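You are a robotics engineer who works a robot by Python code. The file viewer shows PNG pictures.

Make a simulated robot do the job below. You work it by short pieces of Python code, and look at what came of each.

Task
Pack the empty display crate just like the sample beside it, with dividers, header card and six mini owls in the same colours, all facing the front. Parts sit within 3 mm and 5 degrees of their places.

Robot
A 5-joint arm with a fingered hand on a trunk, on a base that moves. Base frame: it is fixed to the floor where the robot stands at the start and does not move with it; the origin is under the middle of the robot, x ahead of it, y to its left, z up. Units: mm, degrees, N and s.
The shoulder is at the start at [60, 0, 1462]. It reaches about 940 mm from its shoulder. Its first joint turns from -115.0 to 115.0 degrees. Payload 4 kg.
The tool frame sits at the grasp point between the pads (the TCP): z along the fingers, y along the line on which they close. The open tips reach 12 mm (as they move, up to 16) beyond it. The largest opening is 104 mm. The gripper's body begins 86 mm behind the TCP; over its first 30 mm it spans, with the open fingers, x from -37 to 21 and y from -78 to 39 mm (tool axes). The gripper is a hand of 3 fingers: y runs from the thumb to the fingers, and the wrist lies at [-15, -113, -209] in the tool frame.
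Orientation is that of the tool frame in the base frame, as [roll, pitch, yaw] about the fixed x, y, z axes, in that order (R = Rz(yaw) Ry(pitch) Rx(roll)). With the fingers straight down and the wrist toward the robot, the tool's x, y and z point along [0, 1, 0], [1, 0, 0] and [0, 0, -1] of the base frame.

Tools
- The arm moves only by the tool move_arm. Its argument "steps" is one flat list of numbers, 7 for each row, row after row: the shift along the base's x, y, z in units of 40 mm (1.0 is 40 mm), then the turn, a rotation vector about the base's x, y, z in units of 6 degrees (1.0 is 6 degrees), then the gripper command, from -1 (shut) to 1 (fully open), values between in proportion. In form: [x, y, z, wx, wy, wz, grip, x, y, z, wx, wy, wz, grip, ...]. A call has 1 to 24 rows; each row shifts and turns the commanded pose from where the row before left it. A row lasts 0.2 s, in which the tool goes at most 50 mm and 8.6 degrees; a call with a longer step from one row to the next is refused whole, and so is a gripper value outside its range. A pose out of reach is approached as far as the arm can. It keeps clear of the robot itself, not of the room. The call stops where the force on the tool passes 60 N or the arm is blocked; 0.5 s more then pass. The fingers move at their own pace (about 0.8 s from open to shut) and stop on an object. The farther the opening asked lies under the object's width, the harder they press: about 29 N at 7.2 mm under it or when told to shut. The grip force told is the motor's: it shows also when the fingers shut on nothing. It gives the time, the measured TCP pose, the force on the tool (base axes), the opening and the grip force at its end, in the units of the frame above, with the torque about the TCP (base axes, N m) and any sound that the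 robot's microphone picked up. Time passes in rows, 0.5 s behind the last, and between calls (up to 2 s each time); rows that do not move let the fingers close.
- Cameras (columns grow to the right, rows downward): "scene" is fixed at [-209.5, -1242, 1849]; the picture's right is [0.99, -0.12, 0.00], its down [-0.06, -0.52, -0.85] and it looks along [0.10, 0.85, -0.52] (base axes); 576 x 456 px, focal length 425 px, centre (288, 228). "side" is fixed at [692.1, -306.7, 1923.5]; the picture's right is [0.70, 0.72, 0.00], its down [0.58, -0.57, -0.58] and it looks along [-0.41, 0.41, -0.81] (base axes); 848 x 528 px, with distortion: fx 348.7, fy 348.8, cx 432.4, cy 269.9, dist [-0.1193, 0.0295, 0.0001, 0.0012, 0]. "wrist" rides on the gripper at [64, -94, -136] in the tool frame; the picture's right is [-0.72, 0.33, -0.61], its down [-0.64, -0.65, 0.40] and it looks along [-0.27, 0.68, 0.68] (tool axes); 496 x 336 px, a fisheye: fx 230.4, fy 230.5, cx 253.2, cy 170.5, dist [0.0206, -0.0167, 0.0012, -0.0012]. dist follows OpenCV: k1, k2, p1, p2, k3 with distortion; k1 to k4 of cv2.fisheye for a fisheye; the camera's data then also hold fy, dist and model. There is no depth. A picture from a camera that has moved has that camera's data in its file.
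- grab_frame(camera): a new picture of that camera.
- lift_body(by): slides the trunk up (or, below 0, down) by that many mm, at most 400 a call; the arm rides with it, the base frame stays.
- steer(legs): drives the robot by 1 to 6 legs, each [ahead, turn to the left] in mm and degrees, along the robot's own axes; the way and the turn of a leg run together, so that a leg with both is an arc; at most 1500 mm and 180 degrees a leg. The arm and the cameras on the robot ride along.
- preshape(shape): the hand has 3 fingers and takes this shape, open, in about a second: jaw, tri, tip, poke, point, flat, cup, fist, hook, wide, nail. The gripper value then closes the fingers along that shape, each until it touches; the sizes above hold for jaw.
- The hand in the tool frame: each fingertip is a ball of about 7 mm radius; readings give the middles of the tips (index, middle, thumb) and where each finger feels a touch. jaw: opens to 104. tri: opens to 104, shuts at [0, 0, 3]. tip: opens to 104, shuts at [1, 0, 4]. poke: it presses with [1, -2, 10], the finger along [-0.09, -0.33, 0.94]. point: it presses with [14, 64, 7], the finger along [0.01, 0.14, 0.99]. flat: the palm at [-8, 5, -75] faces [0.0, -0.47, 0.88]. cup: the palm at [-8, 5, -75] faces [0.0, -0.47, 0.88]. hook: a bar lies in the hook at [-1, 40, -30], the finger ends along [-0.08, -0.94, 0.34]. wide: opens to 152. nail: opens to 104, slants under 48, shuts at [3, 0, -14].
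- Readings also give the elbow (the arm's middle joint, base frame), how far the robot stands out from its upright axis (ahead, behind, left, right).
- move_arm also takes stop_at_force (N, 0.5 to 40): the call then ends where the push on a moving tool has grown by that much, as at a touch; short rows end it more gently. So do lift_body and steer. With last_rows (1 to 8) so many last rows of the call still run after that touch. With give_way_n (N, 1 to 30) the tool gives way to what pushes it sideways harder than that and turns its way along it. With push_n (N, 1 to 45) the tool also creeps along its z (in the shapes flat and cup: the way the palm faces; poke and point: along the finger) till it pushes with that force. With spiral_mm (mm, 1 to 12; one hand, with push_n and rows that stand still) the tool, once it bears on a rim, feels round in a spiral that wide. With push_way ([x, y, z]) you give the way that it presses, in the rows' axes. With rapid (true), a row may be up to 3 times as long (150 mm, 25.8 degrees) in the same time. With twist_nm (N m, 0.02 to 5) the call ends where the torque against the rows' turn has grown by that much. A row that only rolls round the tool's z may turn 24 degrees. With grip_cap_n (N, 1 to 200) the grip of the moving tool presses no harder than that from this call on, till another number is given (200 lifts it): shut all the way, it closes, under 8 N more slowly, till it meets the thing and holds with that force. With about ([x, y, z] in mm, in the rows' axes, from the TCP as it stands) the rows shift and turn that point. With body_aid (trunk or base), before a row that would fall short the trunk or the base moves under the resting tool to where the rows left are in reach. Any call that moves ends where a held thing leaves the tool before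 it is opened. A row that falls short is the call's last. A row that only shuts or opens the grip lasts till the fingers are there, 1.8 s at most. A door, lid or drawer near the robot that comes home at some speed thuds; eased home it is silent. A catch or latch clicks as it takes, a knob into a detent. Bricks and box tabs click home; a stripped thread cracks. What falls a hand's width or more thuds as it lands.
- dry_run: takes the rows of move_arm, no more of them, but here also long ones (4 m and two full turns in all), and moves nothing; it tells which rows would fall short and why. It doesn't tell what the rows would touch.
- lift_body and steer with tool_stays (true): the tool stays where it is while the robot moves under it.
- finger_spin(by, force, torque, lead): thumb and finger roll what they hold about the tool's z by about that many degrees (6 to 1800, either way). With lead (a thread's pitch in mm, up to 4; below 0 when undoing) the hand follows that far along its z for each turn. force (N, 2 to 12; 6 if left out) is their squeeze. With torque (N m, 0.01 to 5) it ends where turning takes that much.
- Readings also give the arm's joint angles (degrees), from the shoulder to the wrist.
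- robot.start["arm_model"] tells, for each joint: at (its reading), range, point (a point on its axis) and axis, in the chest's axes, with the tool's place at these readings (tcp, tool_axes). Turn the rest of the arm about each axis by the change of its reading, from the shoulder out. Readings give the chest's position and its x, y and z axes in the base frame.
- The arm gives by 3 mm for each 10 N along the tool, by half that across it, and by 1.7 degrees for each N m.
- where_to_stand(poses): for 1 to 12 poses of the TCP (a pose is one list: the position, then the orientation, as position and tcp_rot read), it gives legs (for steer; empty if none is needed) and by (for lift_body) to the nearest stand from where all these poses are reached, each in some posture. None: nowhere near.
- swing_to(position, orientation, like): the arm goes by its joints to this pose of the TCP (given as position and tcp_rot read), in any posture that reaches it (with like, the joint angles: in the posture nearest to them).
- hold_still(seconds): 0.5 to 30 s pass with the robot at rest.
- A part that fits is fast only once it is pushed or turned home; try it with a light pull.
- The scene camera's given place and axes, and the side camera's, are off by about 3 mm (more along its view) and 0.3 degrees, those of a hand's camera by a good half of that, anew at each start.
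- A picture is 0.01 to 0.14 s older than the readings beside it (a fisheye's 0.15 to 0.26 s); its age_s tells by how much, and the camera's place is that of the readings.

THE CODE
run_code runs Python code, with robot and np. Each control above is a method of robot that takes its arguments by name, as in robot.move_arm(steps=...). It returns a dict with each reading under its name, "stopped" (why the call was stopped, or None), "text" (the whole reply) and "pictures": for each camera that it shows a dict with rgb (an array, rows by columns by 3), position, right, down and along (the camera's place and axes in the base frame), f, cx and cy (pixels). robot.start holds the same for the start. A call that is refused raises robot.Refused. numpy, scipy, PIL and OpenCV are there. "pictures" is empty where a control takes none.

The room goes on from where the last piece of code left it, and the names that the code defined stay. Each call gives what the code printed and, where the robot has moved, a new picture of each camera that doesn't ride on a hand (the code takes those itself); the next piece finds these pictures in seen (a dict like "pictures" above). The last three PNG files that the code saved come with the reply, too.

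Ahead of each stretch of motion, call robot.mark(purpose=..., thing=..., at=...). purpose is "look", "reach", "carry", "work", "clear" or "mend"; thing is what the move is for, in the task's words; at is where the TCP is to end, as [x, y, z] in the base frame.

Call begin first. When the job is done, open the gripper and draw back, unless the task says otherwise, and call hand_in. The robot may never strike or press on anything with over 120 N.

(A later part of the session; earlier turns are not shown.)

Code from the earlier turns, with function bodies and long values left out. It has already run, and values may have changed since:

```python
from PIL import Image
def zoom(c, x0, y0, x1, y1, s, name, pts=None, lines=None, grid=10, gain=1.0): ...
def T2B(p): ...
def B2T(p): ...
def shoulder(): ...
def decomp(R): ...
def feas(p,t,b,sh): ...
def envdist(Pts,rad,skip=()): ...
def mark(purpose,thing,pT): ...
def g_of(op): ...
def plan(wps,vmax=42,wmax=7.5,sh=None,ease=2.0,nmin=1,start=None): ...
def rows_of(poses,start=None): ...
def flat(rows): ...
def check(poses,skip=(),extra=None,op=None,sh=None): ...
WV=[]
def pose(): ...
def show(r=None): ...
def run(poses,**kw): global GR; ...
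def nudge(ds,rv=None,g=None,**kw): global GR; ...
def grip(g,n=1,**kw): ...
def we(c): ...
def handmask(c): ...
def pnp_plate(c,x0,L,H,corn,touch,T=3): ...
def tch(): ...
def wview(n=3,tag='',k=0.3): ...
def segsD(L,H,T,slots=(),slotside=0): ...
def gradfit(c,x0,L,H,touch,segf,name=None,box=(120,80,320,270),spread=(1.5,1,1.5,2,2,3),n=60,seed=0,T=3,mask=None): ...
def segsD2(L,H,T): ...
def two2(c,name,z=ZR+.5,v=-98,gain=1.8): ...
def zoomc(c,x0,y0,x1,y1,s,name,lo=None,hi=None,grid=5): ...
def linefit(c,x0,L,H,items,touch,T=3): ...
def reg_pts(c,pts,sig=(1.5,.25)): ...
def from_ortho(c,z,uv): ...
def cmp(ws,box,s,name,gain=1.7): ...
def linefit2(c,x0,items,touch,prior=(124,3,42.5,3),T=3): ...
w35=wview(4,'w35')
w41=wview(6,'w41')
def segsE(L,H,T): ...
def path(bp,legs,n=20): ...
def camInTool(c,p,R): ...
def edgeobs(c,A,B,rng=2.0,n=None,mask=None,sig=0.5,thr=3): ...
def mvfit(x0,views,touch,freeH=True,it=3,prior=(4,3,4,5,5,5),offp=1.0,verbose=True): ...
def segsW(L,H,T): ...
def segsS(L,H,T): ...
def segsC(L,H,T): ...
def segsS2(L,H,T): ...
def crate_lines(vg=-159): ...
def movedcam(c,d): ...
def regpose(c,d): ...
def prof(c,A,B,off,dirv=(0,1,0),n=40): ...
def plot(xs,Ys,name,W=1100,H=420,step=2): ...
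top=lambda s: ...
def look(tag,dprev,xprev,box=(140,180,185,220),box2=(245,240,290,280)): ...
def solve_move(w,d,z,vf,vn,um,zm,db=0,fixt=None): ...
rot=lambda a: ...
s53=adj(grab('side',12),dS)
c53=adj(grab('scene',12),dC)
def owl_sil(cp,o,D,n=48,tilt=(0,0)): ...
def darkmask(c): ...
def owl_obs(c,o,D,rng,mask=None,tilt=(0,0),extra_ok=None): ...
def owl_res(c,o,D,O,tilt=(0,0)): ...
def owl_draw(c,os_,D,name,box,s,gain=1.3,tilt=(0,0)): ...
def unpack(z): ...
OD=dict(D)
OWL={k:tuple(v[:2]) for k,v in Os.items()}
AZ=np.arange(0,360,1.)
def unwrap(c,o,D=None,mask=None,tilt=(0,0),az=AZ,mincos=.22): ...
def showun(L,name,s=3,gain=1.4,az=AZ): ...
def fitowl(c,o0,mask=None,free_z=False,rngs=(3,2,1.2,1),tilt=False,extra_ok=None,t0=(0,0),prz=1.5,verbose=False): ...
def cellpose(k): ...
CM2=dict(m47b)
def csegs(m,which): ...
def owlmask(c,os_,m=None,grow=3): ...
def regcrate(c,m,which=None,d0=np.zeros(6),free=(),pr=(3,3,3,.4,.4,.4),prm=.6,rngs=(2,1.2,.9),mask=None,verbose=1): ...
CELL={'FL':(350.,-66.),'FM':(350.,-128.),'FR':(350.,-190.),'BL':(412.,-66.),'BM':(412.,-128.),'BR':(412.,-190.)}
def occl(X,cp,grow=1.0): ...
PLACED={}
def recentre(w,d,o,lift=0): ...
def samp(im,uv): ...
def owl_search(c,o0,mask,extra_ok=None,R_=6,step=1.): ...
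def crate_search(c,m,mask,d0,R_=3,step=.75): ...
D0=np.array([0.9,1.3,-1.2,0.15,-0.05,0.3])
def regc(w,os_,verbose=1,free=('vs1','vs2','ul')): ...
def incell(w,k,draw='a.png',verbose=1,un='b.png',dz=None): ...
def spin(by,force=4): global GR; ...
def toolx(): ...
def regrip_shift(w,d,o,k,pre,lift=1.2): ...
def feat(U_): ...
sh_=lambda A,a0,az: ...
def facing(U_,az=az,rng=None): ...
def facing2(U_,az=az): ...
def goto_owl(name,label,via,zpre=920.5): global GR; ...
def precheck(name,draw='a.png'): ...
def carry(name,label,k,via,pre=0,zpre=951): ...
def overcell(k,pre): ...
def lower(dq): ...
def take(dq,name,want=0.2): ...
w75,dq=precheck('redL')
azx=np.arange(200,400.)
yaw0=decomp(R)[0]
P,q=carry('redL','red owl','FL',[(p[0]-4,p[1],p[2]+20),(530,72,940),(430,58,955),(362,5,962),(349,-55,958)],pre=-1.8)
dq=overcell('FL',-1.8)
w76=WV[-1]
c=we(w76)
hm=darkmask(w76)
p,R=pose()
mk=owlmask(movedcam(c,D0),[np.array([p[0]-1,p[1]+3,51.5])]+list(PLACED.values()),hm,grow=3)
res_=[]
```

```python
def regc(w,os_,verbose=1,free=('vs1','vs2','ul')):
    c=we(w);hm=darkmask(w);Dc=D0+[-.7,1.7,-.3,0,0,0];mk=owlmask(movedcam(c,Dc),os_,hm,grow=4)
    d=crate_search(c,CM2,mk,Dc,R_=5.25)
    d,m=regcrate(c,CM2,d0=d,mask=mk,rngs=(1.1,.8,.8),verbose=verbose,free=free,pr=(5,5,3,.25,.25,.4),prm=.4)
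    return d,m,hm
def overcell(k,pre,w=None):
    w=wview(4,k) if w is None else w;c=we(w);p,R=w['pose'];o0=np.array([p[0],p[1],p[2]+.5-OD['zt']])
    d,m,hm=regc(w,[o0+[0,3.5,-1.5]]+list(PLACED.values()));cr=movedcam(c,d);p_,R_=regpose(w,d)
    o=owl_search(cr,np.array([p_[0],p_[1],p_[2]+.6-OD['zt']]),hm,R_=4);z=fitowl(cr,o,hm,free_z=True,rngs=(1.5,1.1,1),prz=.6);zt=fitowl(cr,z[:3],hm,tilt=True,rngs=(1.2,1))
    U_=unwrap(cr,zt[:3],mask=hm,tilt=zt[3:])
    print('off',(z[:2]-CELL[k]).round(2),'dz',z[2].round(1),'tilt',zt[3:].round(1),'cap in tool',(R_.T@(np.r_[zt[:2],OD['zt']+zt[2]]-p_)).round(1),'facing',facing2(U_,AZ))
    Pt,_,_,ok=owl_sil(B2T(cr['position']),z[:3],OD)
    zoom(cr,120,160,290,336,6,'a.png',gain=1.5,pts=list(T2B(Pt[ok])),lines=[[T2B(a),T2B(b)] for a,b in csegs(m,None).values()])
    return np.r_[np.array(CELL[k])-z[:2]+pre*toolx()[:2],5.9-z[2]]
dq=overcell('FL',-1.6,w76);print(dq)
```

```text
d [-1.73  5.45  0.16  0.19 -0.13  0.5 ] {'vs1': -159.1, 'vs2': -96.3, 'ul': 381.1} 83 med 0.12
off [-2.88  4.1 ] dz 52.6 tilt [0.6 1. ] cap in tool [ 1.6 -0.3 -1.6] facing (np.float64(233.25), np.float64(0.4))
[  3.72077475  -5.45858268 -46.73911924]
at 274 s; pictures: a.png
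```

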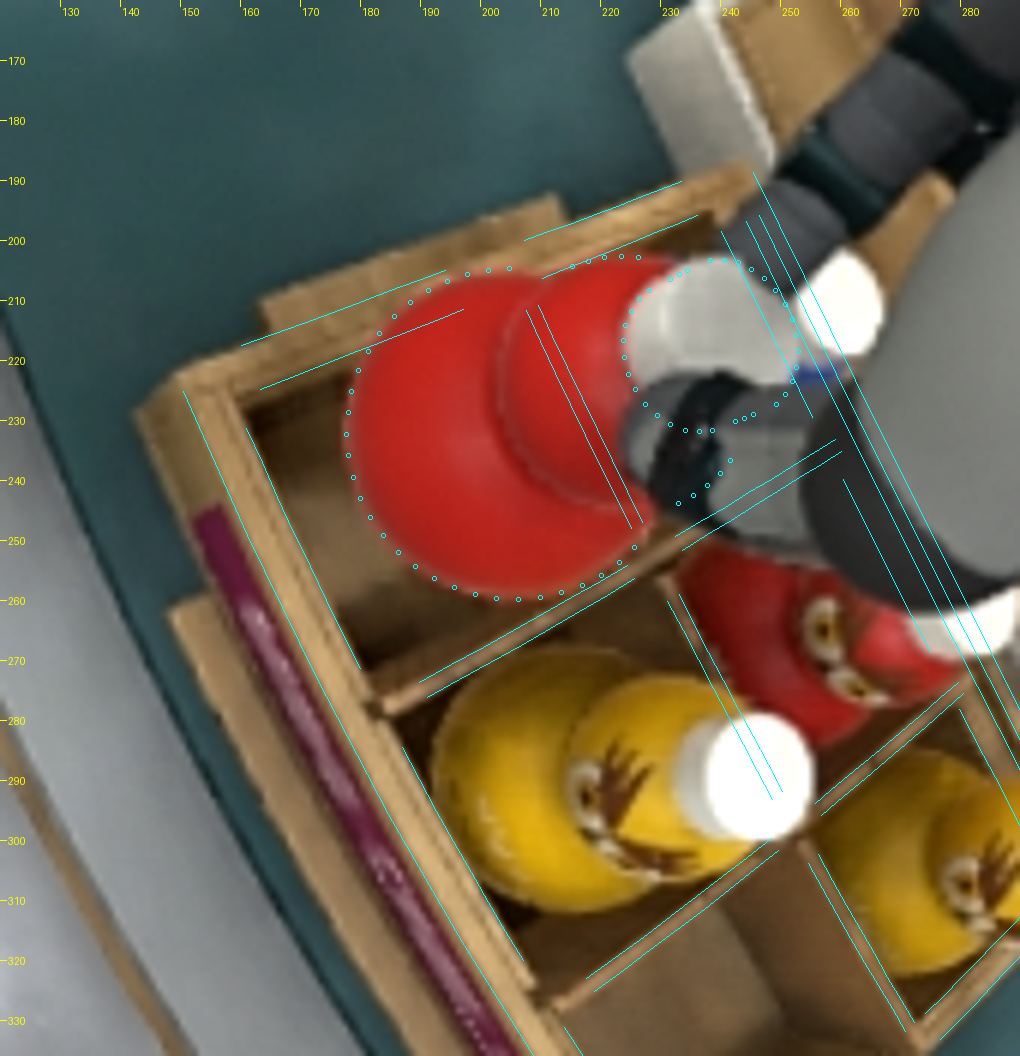

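```python
lower(np.r_[dq[:2]*.88,-45.2])
w77=wview(4,'w77');d77,o77,U77=incell(w77,'FL')
mark('work','red owl',pose()[0])
r=spin(95)
w78=wview(4,'w78');d78,o78,U78=incell(w78,'FL');print(facing2(U78))
```

```text
t 275.4 p [353.2 -74.8 905.1] est [353.4 -74.2 906.1] ytb [30.9  0.1 -0.3] F [-0.5  0.1 -0.3] w 18.8 gf 8.5 stop None
   [[0.8, 13.4, 2.3], [-9.9, -1.7, -58.2], [0.8, -16.2, 2.7]] [[0.3, 9.6, 3.7], None, [-0.2, -9.4, 2.7]] []
d [-0.44  3.03 -0.01 -0.03  0.04  0.28] {'vs1': -158.9, 'vs2': -97.3, 'ul': 380.8} 78 med 0.12
FL off [-2.16 -3.38] dz 12.09 | tilt [ 0.9 -0.6] | TCP [352.8 -70.7 906.1] cap in tool [ 3.4 -3.5 -6.8]
t 284.3 p [353.3 -74.9 905.3] est [353.3 -74.3 906.2] ytb [30.9  0.1 -0.3] F [-0.2 -0.4 -0.3] w 26.2 gf 0.1 stop None
   [[4.8, 18.5, 3.8], [-9.6, -0.8, -51.2], [-4.7, -18.3, 2.3]] ['fingers rolled: 97.0', 'strokes: 4'] None
d [-0.61  2.69 -1.65  0.08 -0.09  0.28] {'vs1': -159.1, 'vs2': -97.1, 'ul': 380.9} 77 med 0.13
FL off [-3.77 -1.59] dz 5.14 | tilt [0.  0.1] | TCP [352.9 -70.9 904.8] cap in tool [ 6.4 -4.  -1.1]
(np.float64(208.25), np.float64(0.93))
at 284 s; pictures: scene, side, a.png, b.png
```

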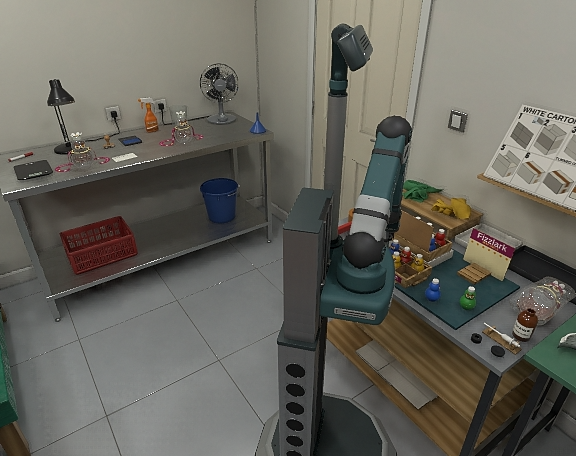

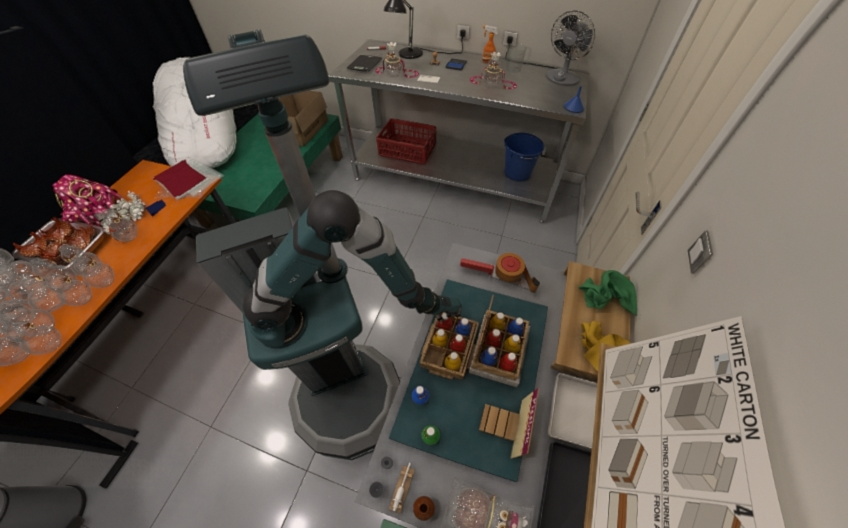

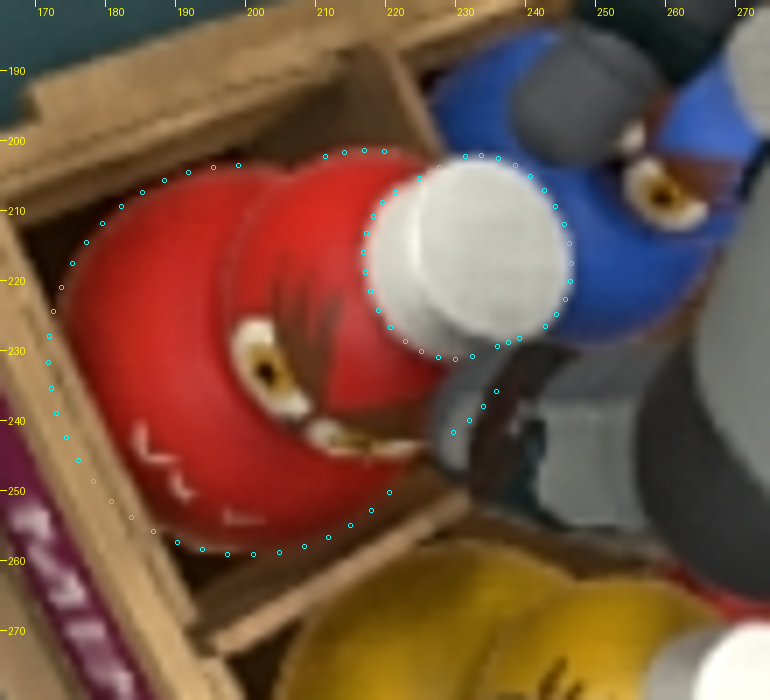

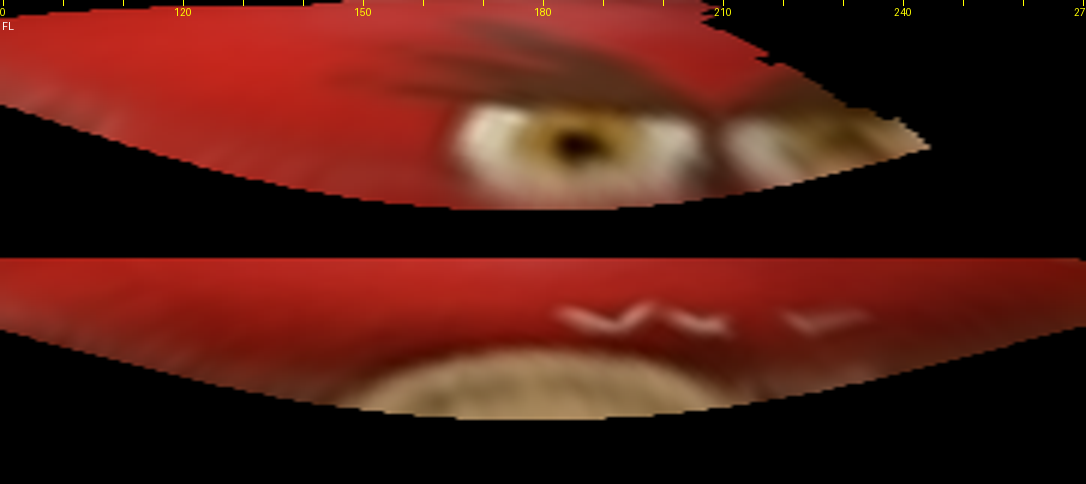

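```python
dq=recentre(w78,d78,o78);print(dq)
mark('work','red owl',np.r_[CELL['FL'],907])
r=nudge([[0,0,0.3],dq*[.6,.6,.4],dq*[.4,.4,.6]-[0,0,.3]],g=[g_of(31),g_of(31),g_of(29)])
w79=wview(4,'w79');d79,o79,U79=incell(w79,'FL');print(facing2(U79))
```

```text
[-5.80247197  3.63520576  1.12207227]
t 285.4 p [349.3 -71.5 907.1] est [347.9 -70.9 907.3] ytb [31.5 -0.1 -0.3] F [-0.7  0.1 -0.1] w 27.8 gf 0.0 stop None
   [[0.0, 22.0, 4.3], [-8.7, -3.7, -46.0], [0.7, -23.1, 3.3]] None []
d [ 0.78  1.38 -2.65  0.18 -0.14 -0.05] {'vs1': -159.1, 'vs2': -96.7, 'ul': 380.8} 76 med 0.14
FL off [-3.86 -1.78] dz 5.13 | tilt [0.1 0.3] | TCP [349.3 -69.4 904.7] cap in tool [ 3.2 -1.8 -1.2]
(np.float64(208.5), np.float64(0.94))
at 285 s; pictures: scene, side, a.png, b.png
```

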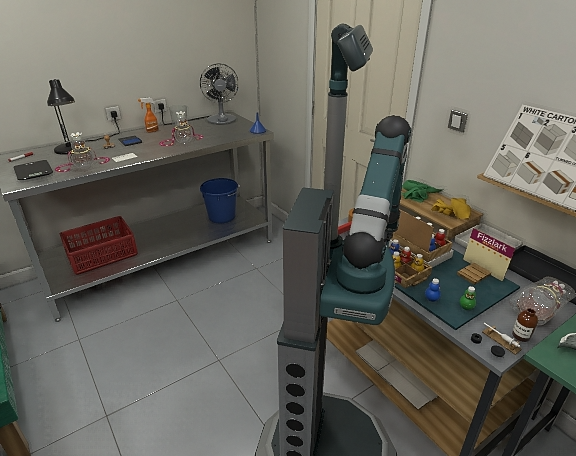

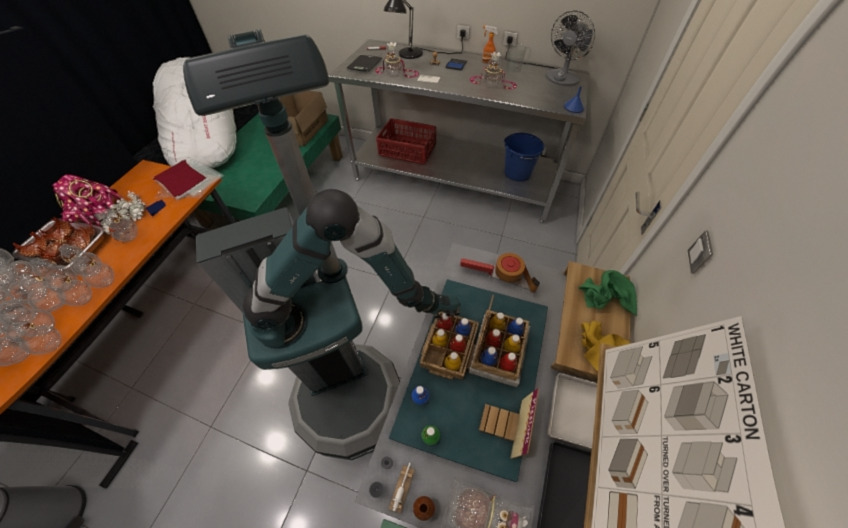

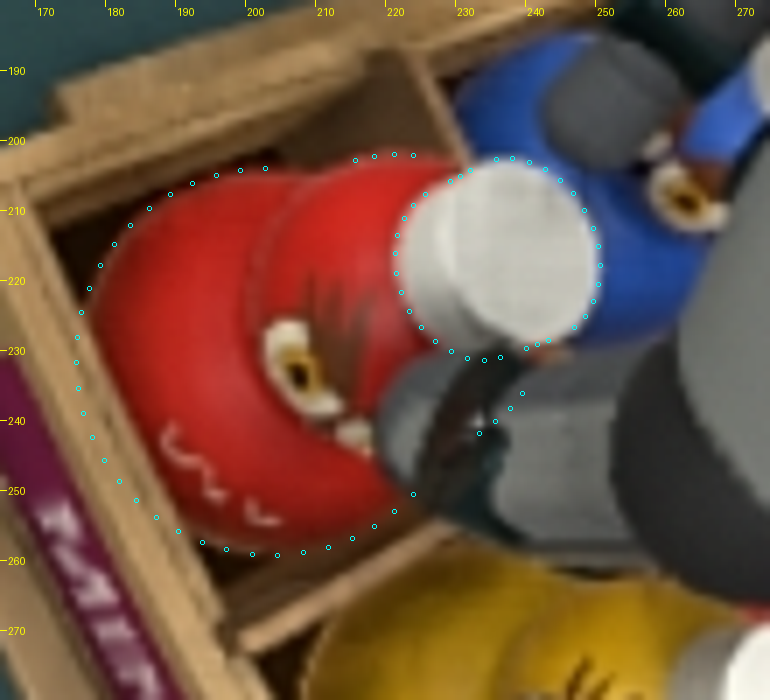

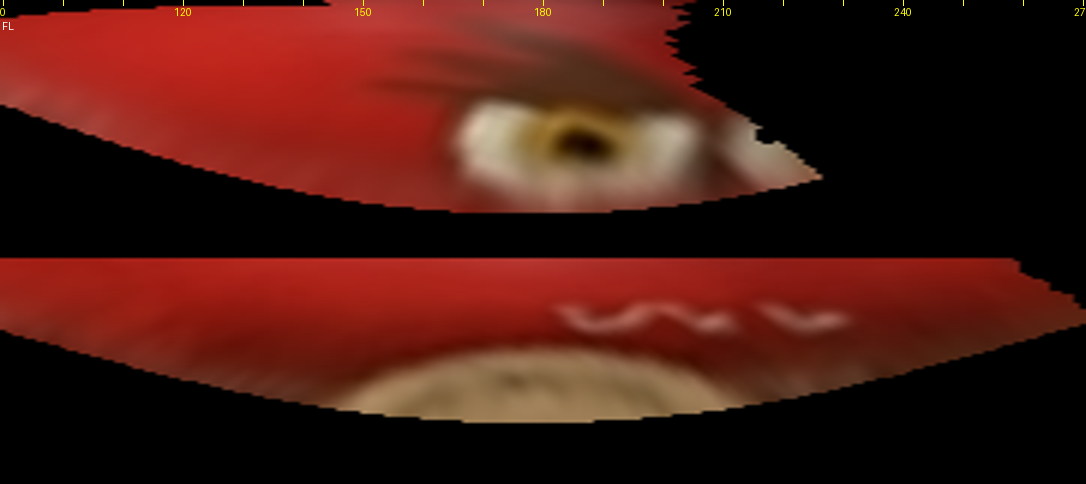

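```python
dq=recentre(w79,d79,o79);print(dq)
r=nudge([dq*[1,1,.8]],g=g_of(27))
r=grip(-1,1,grip_cap_n=8.5)
R=pose()[1];dq=R@np.array([-3.2,4.7,0]);dq[2]=0
r=nudge([dq*.4+[0,0,1.2],dq*.6-[0,0,1.4]])
w80=wview(4,'w80');d80,o80,U80=incell(w80,'FL');print(facing2(U80))
```

```text
[-2.31822774  1.92523953  1.21176097]
t 286.0 p [344.6 -68.3 907.3] est [345.6 -69.  907.9] ytb [31.9 -0.  -0.3] F [-0.9 -0.3 -0.5] w 26.4 gf 0.0 stop None
   [[0.6, 21.4, 3.3], [-8.7, -3.7, -46.0], [-0.1, -22.5, 2.9]] None []
t 286.9 p [344.7 -68.2 907.2] est [345.4 -68.8 907.7] ytb [31.9 -0.  -0.3] F [-1.1 -0.3 -0.5] w 14.3 gf 7.7 stop None
   [[0.7, 13.1, 4.2], [-9.0, -3.1, -48.6], [-0.2, -16.6, 2.4]] [[-0.4, 9.4, 4.3], None, [-0.3, -11.0, 3.2]] ['mean force: [0.02, -0.13, 0.1]']
t 287.8 p [351.3 -69.9 908.1] est [351.1 -69.2 907.7] ytb [31.5 -0.1 -0.3] F [-0.3  0.1 -0.1] w 12.5 gf 8.6 stop None
   [[0.7, 13.1, 4.2], [-8.5, -3.1, -55.5], [-0.1, -15.8, 2.9]] [[0.2, 8.9, 4.6], None, [-1.6, -10.6, 3.0]] []
d [-0.29  2.83 -1.46  0.12  0.    0.19] {'vs1': -159.1, 'vs2': -97.2, 'ul': 380.8} 72 med 0.12
FL off [-0.48 -2.08] dz 6.92 | tilt [ 0.8 -0.1] | TCP [351.  -65.8 906.6] cap in tool [-1.5 -2.  -1.1]
(np.float64(210.0), np.float64(0.93))
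at 288 s; pictures: scene, side, a.png, b.png
```

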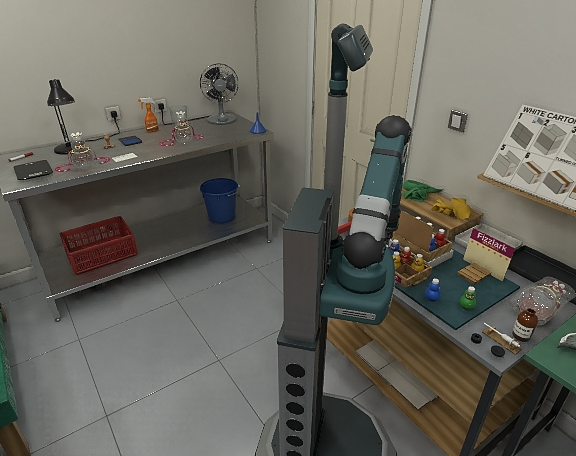

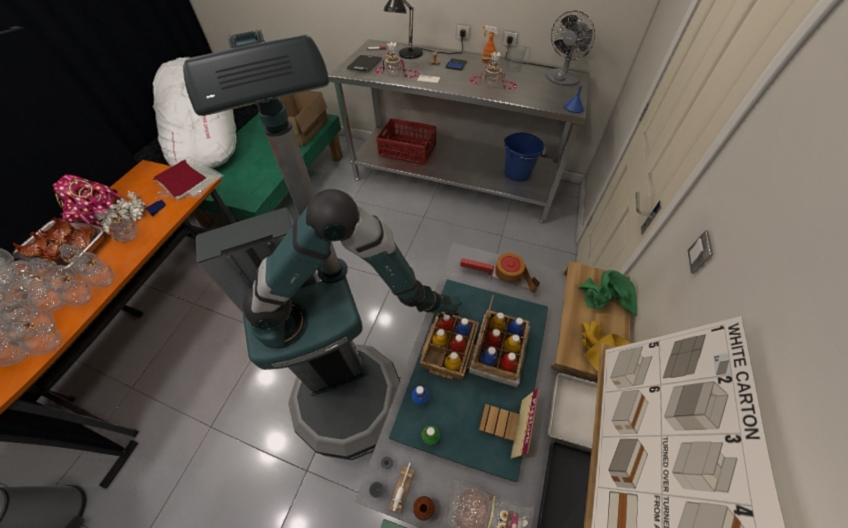

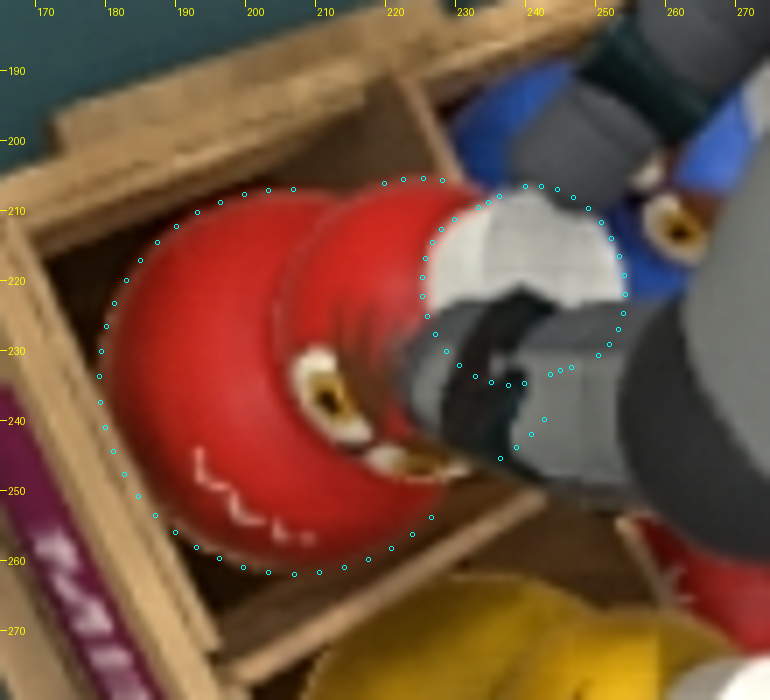

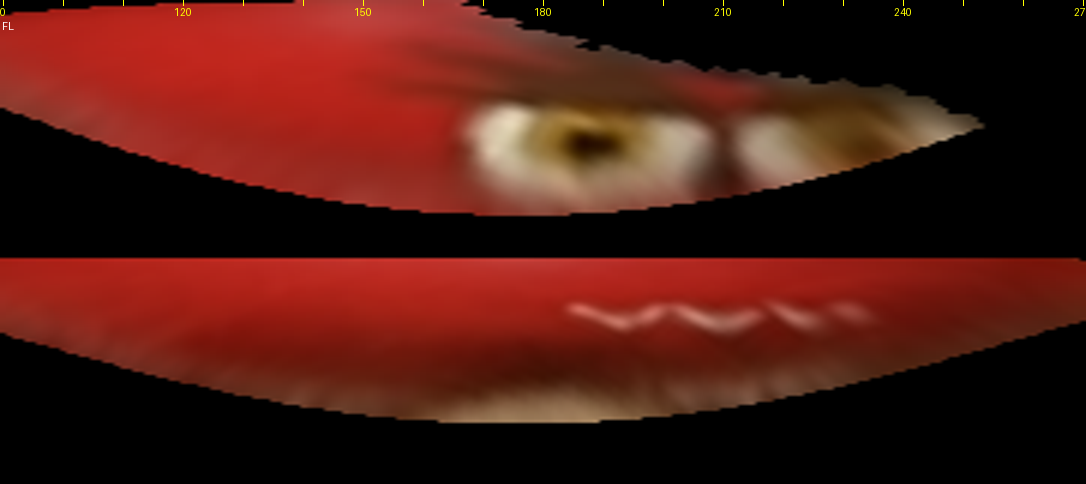

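```python
r=spin(25)
w81=wview(4,'w81');d81,o81,U81=incell(w81,'FL');print(facing2(U81))
```

```text
t 292.7 p [351.6 -69.9 907.7] est [351.2 -69.3 908.1] ytb [31.5 -0.1 -0.3] F [ 0.5  0.8 -0.3] w 16.4 gf 0.0 stop None
   [[8.0, 15.4, 4.7], [-8.2, -3.1, -48.6], [-6.7, -18.0, 4.0]] ['fingers rolled: 28.0', 'strokes: 2'] None
d [ 0.19  2.66 -2.15  0.04 -0.    0.23] {'vs1': -159.1, 'vs2': -97.3, 'ul': 380.9} 76 med 0.13
FL off [ 0.19 -0.62] dz 5.5 | tilt [0.3 0.2] | TCP [351.7 -66.  906.1] cap in tool [ 0.3 -1.3 -0.2]
(np.float64(177.0), np.float64(0.97))
at 293 s; pictures: scene, side, a.png, b.png
```

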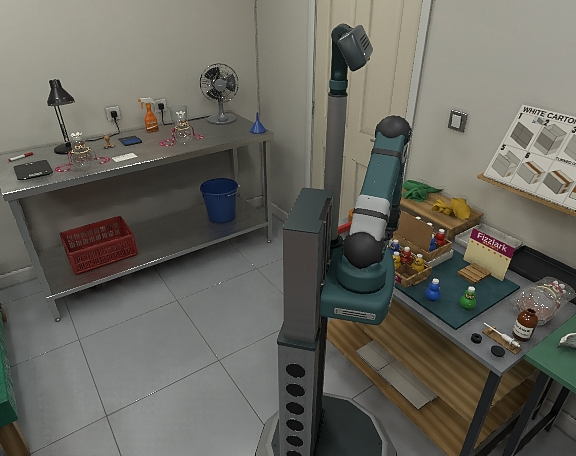

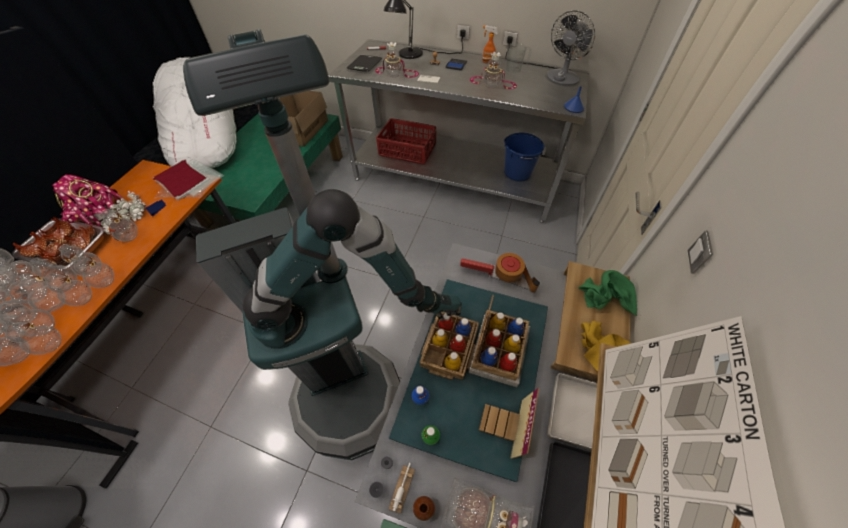

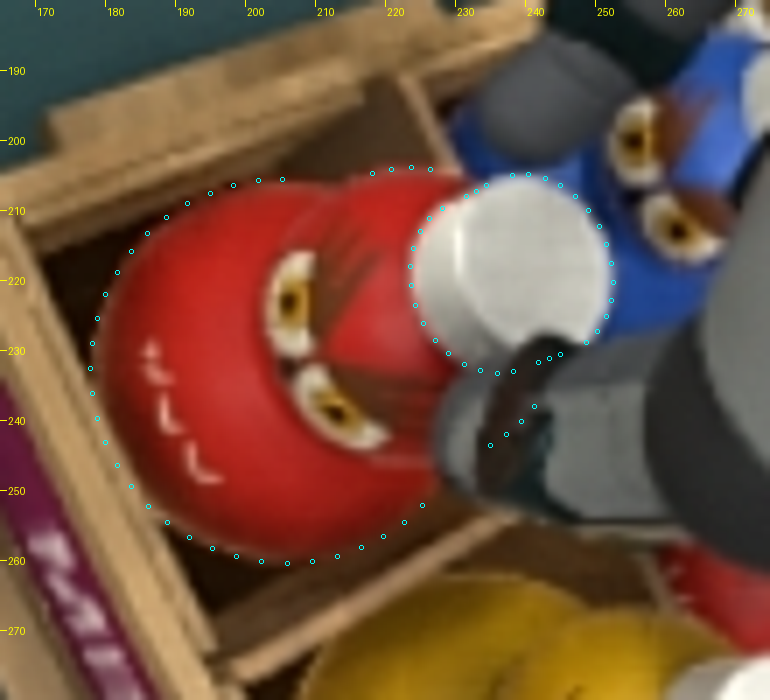

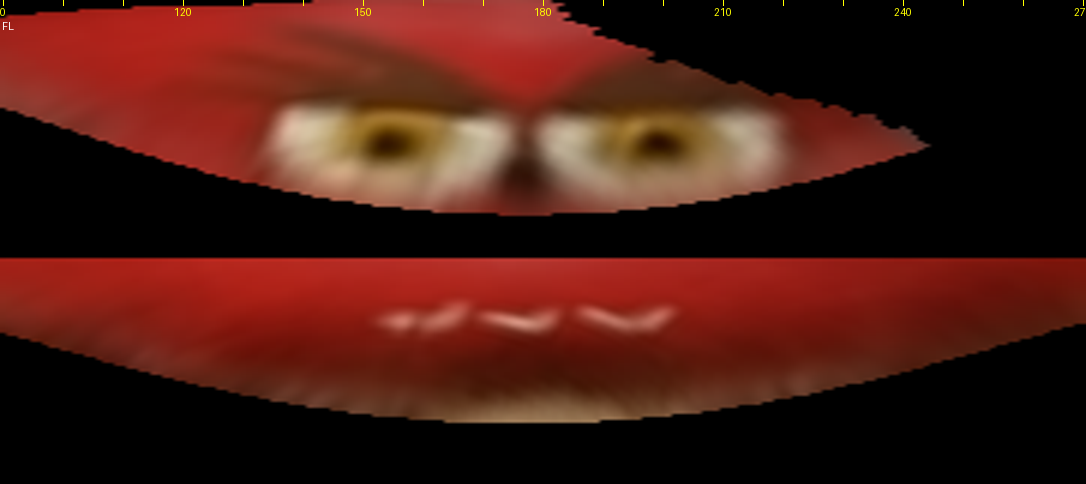

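```python
mark('clear','red owl',pose()[0]+[0,0,25])
r=nudge([[0,0,1.0],[0,0,6]],g=g_of(42))
w82=wview(6,'w82');d82,o82,U82=incell(w82,'FL');print(facing2(U82))
```

```text
t 293.6 p [352.4 -69.5 915.7] est [351.7 -69.3 915.4] ytb [31.5 -0.1 -0.3] F [-0.6 -0.3  0.6] w 40.6 gf 0.0 stop None
   [[-0.1, 27.9, 3.5], [-8.0, -2.6, -48.4], [-0.3, -29.1, 2.9]] None []
d [-0.16  2.48 -5.2   0.05 -0.05  0.21] {'vs1': -159.2, 'vs2': -96.7, 'ul': 380.8} 73 med 0.13
FL off [ 0.38 -0.64] dz 5.22 | tilt [-0.   0.2] | TCP [351.8 -66.  910.1] cap in tool [ 0.3 -1.5  4. ]
(np.float64(177.0), np.float64(0.97))
at 294 s; pictures: scene, side, a.png, b.png
```

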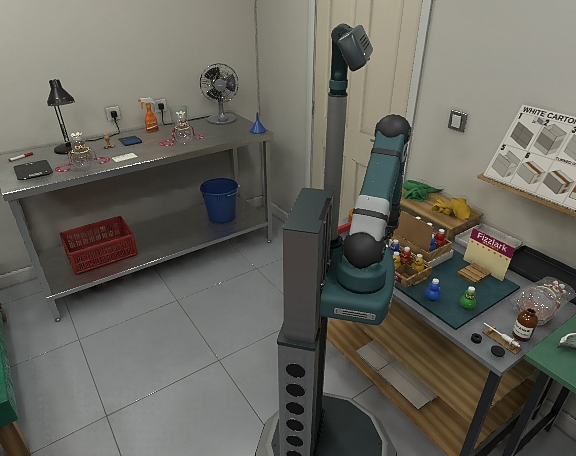

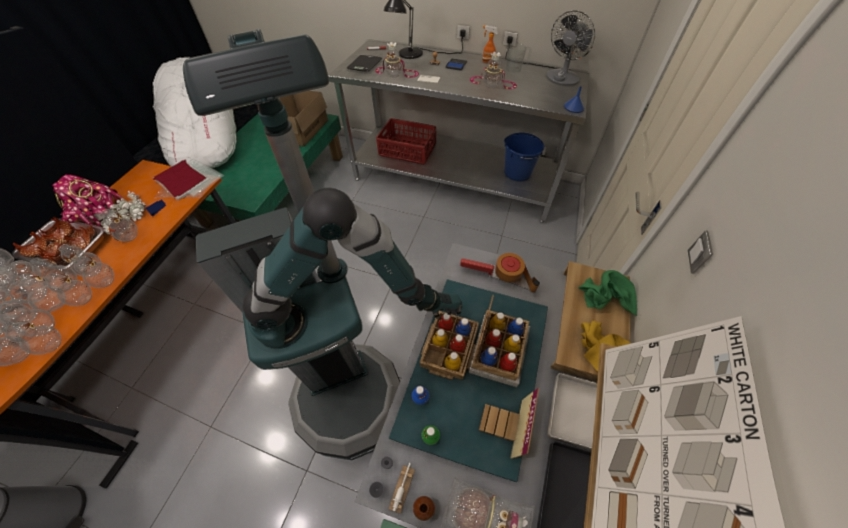

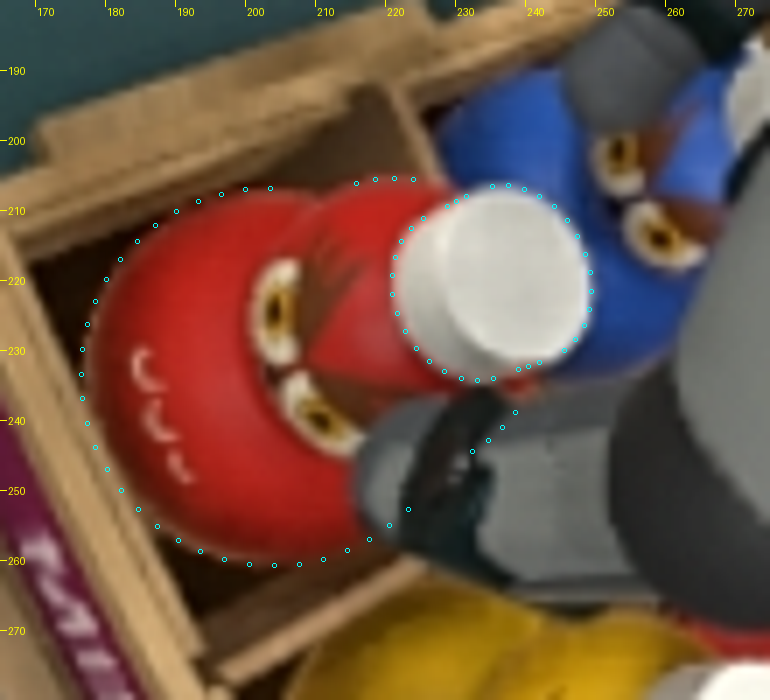

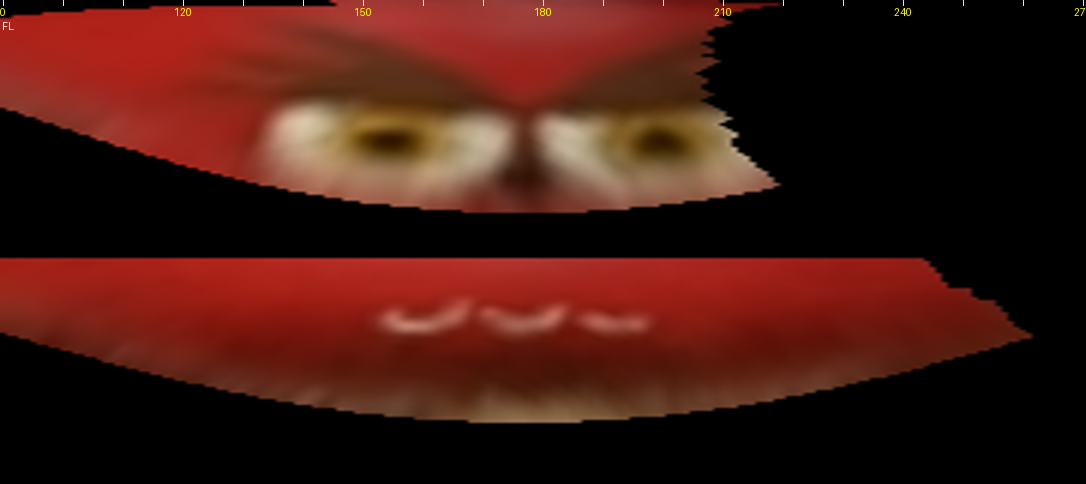

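```python
PLACED['FL']=o82;OWL['FL']=tuple(o82[:2])
_ed=envdist
def envdist(Pts,rad,skip=()):
    out=_ed(Pts,rad,skip)
    for k,(u,v) in OWL.items():
        if k in PLACED and k not in skip: out[k]=np.min([np.linalg.norm(Pts-[u,v,z],axis=1)-r for z,r in((844,27),(879.5,18.5),(901,12))],0)-rad
    return out
p,R=pose();o=OWL['blueR']
wps=[(p[0]-1,p[1]-3,p[2]+18,0,0,g_of(40)),(347,-130,945,0,0,g_of(38)),(345,-250,942,0,0,g_of(36)),(346,-315,930,0,0,g_of(36)),(o[0],o[1],920.5,0,0,g_of(36))]
P=plan(wps,vmax=40,ease=2.5);check(P[1:])
pp=np.r_[o,900];print(robot.dry_run(steps=flat(rows_of(P+[(pp,feas(pp,0,0,shoulder())[0],P[-1][2])])))['text'])
mark('reach','blue owl',np.r_[o,901])
r=run(P+[P[-1]])
w83,dq=precheck('blueR');print(dq)
```

```text
9 rows; clearance [(11.5, 'blueR', 'tip', 8), (19.9, 'FL', 'tip', 0), (25.9, 'FM', 'tip', 2), (30.1, 'BL', 'tip', 0), (35.1, 'BM', 'tip', 1), (36.4, 'BR', 'tip', 3)] wrist dist 352
every row is in reach
fingertips at the last pose, as now bent (base frame): [[482.0, -115.0, 896.0], [458.0, -136.0, 948.0], [431.0, -140.0, 897.0]]
t 296.1 p [ 345.7 -324.3  919.9] est [ 345.9 -324.6  920.4] ytb [-1.6 -0.1  0.4] F [-0.   0.6  0.5] w 35.5 gf 0.2 stop None
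   [[-0.1, 25.5, 3.5], [-8.0, -2.6, -48.4], [0.0, -25.7, 3.2]] None []
owl [ 346.85 -325.55    1.4     0.      0.  ] 57 0.16
cap in tool [-1.3  1.1 18.1]
facing (np.float64(204.75), np.float64(0.44))
[  1.80053744  -1.50708389 -18.35971964]
at 296 s; pictures: scene, side, a.png
```

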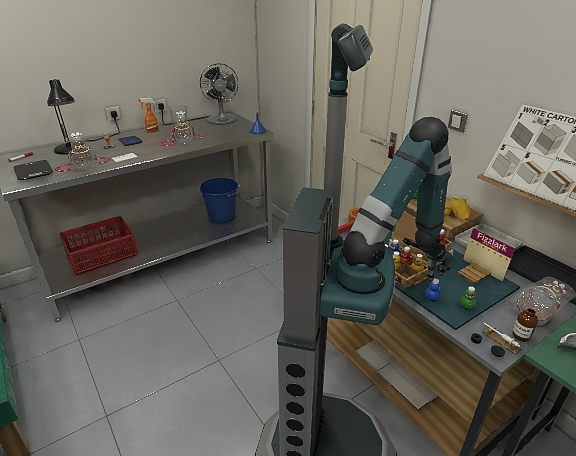

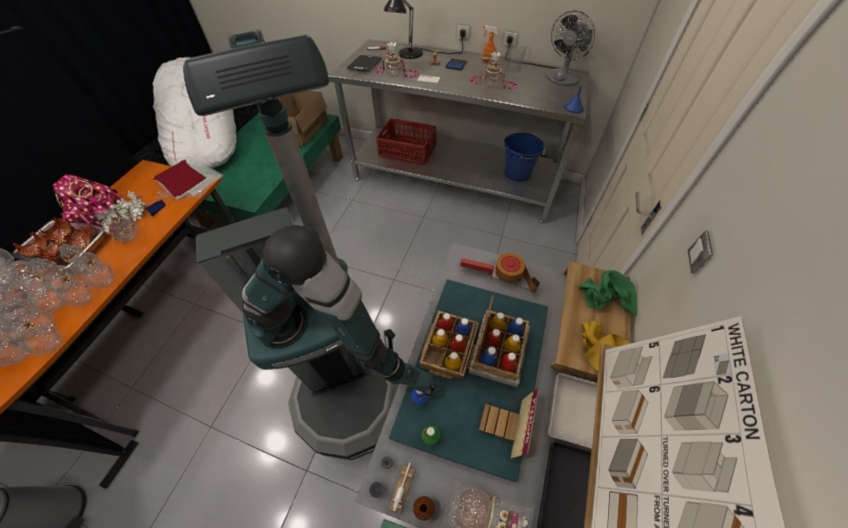

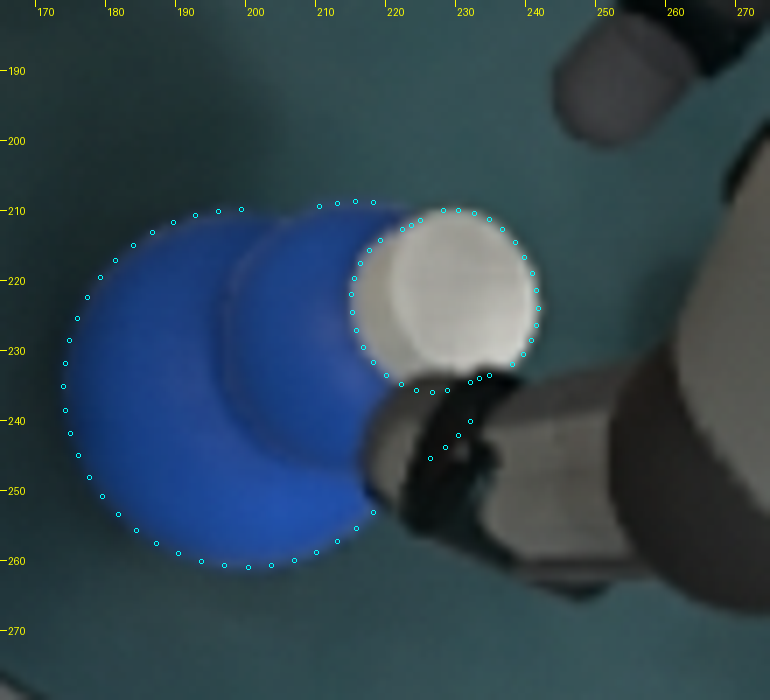

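```python
take(dq*[.7,.6,1],'blueR',want=0.6)
p,R=pose();yaw0=decomp(R)[0]
P,q=carry('blueR','blue owl','FR',[(p[0],p[1]+2,p[2]+25),(347,-285,956),(349,-215,960)],pre=1.0)
mark('carry','blue owl',np.r_[q,908])
r=run(P+[P[-1]])
dq=overcell('FR',1.0);print(dq,323+decomp(pose()[1])[0]-yaw0)
```

```text
t 297.0 p [ 346.3 -325.9  901.7] est [ 346.8 -325.4  901.8] ytb [-1.6  0.1  0.4] F [0.  0.  0.1] w 30.6 gf 0.0 stop None
   [[0.1, 22.0, 3.4], [-8.0, -2.6, -48.4], [-0.2, -22.6, 3.2]] None []
cap in tool [ 1.6 -1.2  2.1]
t 298.5 p [ 346.  -325.9  901.8] est [ 346.6 -325.3  902.2] ytb [-1.6  0.1  0.4] F [ 0.3 -0.6 -0.5] w 18.5 gf 8.6 stop None
   [[1.2, 12.5, 3.2], [-8.2, -2.6, -52.9], [-0.6, -17.1, 1.5]] [[0.4, 8.3, 4.0], None, [1.1, -10.5, 3.1]] ['mean force: [0.07, 0.05, 0.37]']
8 rows; clearance [(15.4, 'longin', 'held', 7), (16.2, 's1in', 'held', 7), (18.1, 'BR', 'held', 7), (18.1, 'FM', 'held', 7), (19.3, 'crR', 'held', 6), (22.9, 'mat', 'held', 0)] wrist dist 302
t 300.7 p [ 350.  -192.9  952.1] est [ 349.9 -191.7  951.3] ytb [17.2  0.1 -0.2] F [-0.  -0.9 -0.2] w 18.8 gf 7.7 stop None
   [[1.2, 12.5, 3.2], [-7.9, -1.8, -58.2], [-0.6, -17.1, 1.5]] [[0.7, 9.1, 4.5], None, [1.0, -11.3, 3.5]] []
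d [ 0.89 -0.6  -0.68 -0.08  0.14  0.31] {'vs1': -159.0, 'vs2': -97.2, 'ul': 381.1} 114 med 0.17
off [-1.8  -0.01] dz 50.1 tilt [-0.1 -0.6] cap in tool [ 2.1 -2.  -0.5] facing (np.float64(222.25), np.float64(0.34))
[  1.50310614   0.96478564 -44.22410914] 341.832714068146
at 301 s; pictures: scene, side, a.png
```

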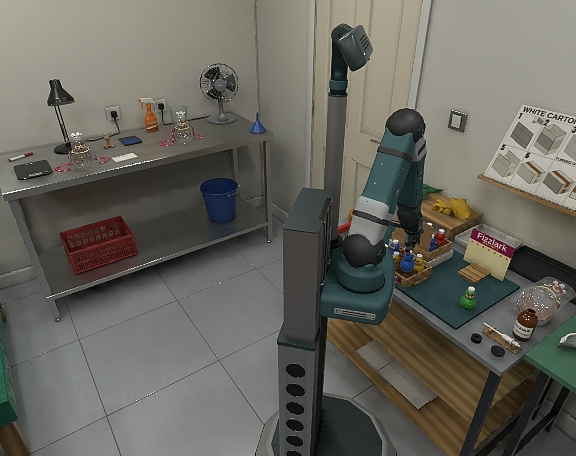

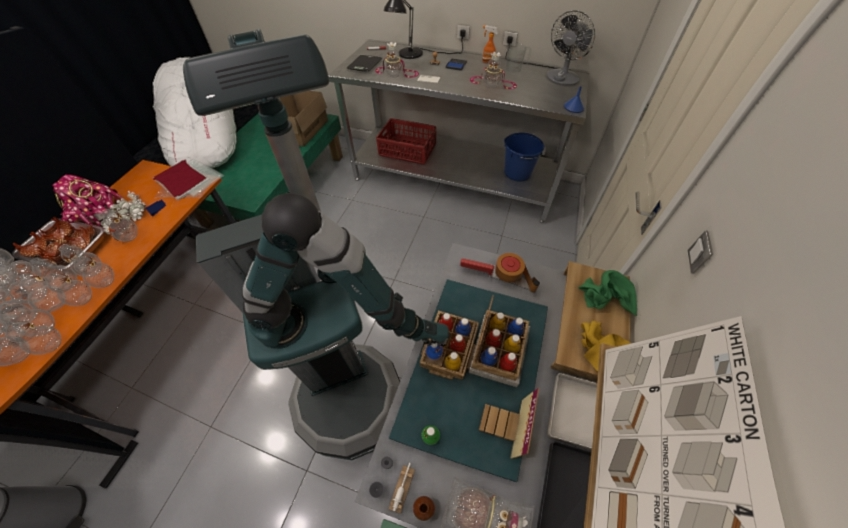

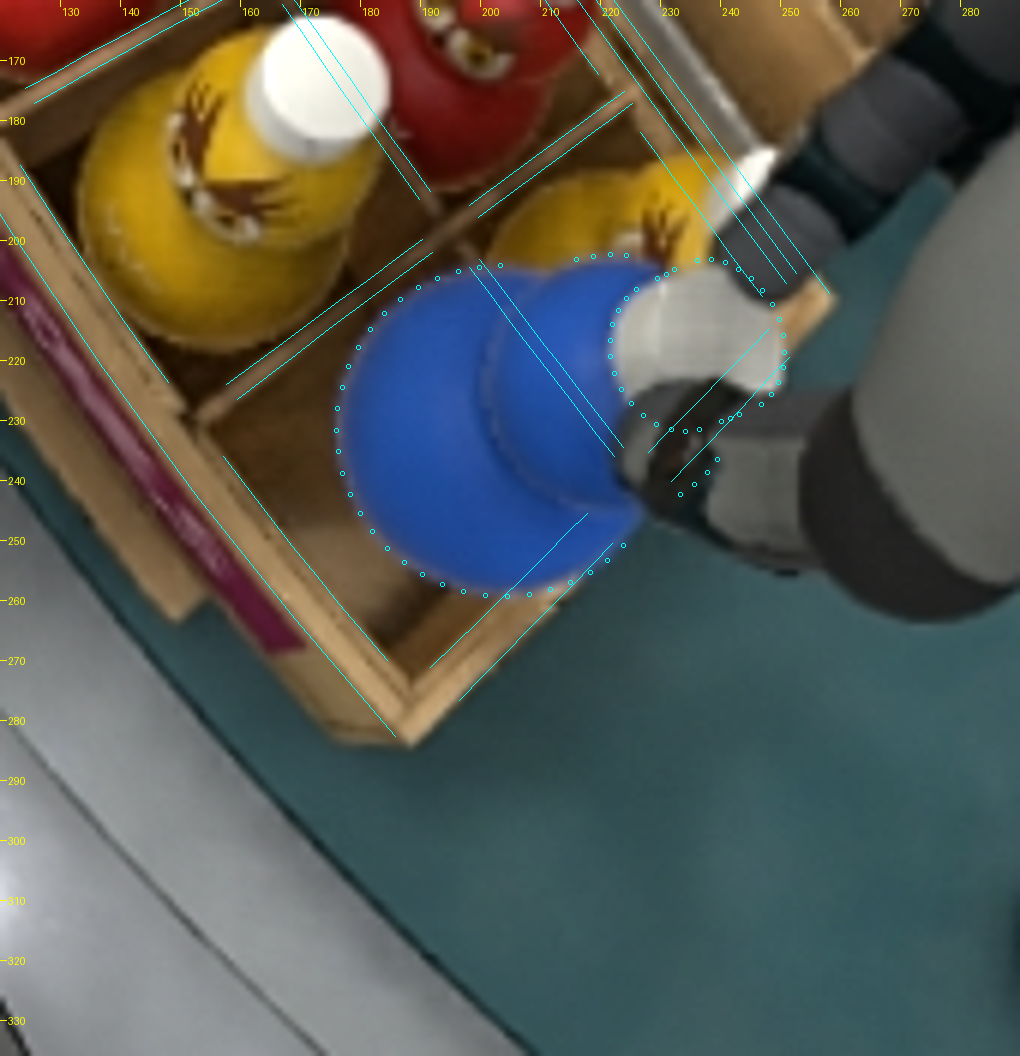

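```python
lower(np.r_[1.7,0.5,-44.4])
mark('work','blue owl',pose()[0])
r=spin(-150)
w84=wview(4,'w84');d84,o84,U84=incell(w84,'FR');print(facing2(U84))
```

```text
t 302.2 p [ 351.6 -193.   907. ] est [ 351.6 -191.6  907.1] ytb [17.2  0.1 -0.2] F [-0.7 -0.5  0.5] w 18.8 gf 8.7 stop None
   [[1.2, 12.5, 3.2], [-7.9, -1.8, -58.2], [-0.6, -17.1, 1.5]] [[0.6, 9.0, 3.3], None, [0.8, -11.7, 3.7]] []
t 313.0 p [ 351.8 -192.2  905.6] est [ 351.6 -191.6  907.1] ytb [17.1  0.1 -0.1] F [ 0.4  0.6 -0.5] w 28.1 gf 0.0 stop None
   [[0.4, 17.5, 4.1], [-8.1, -3.2, -51.1], [0.2, -22.0, 2.0]] ['fingers rolled: -148.0', 'strokes: 5'] None
d [ 0.14  1.49 -1.38 -0.01  0.05  0.13] {'vs1': -159.0, 'vs2': -97.3, 'ul': 381.0} 102 med 0.11
FR off [-1.64  1.44] dz 6.27 | tilt [ 0.3 -0.2] | TCP [ 351.8 -189.7  905.5] cap in tool [ 2.  -2.8 -1.6]
(np.float64(174.25), np.float64(0.93))
at 313 s; pictures: scene, side, a.png, b.png
```

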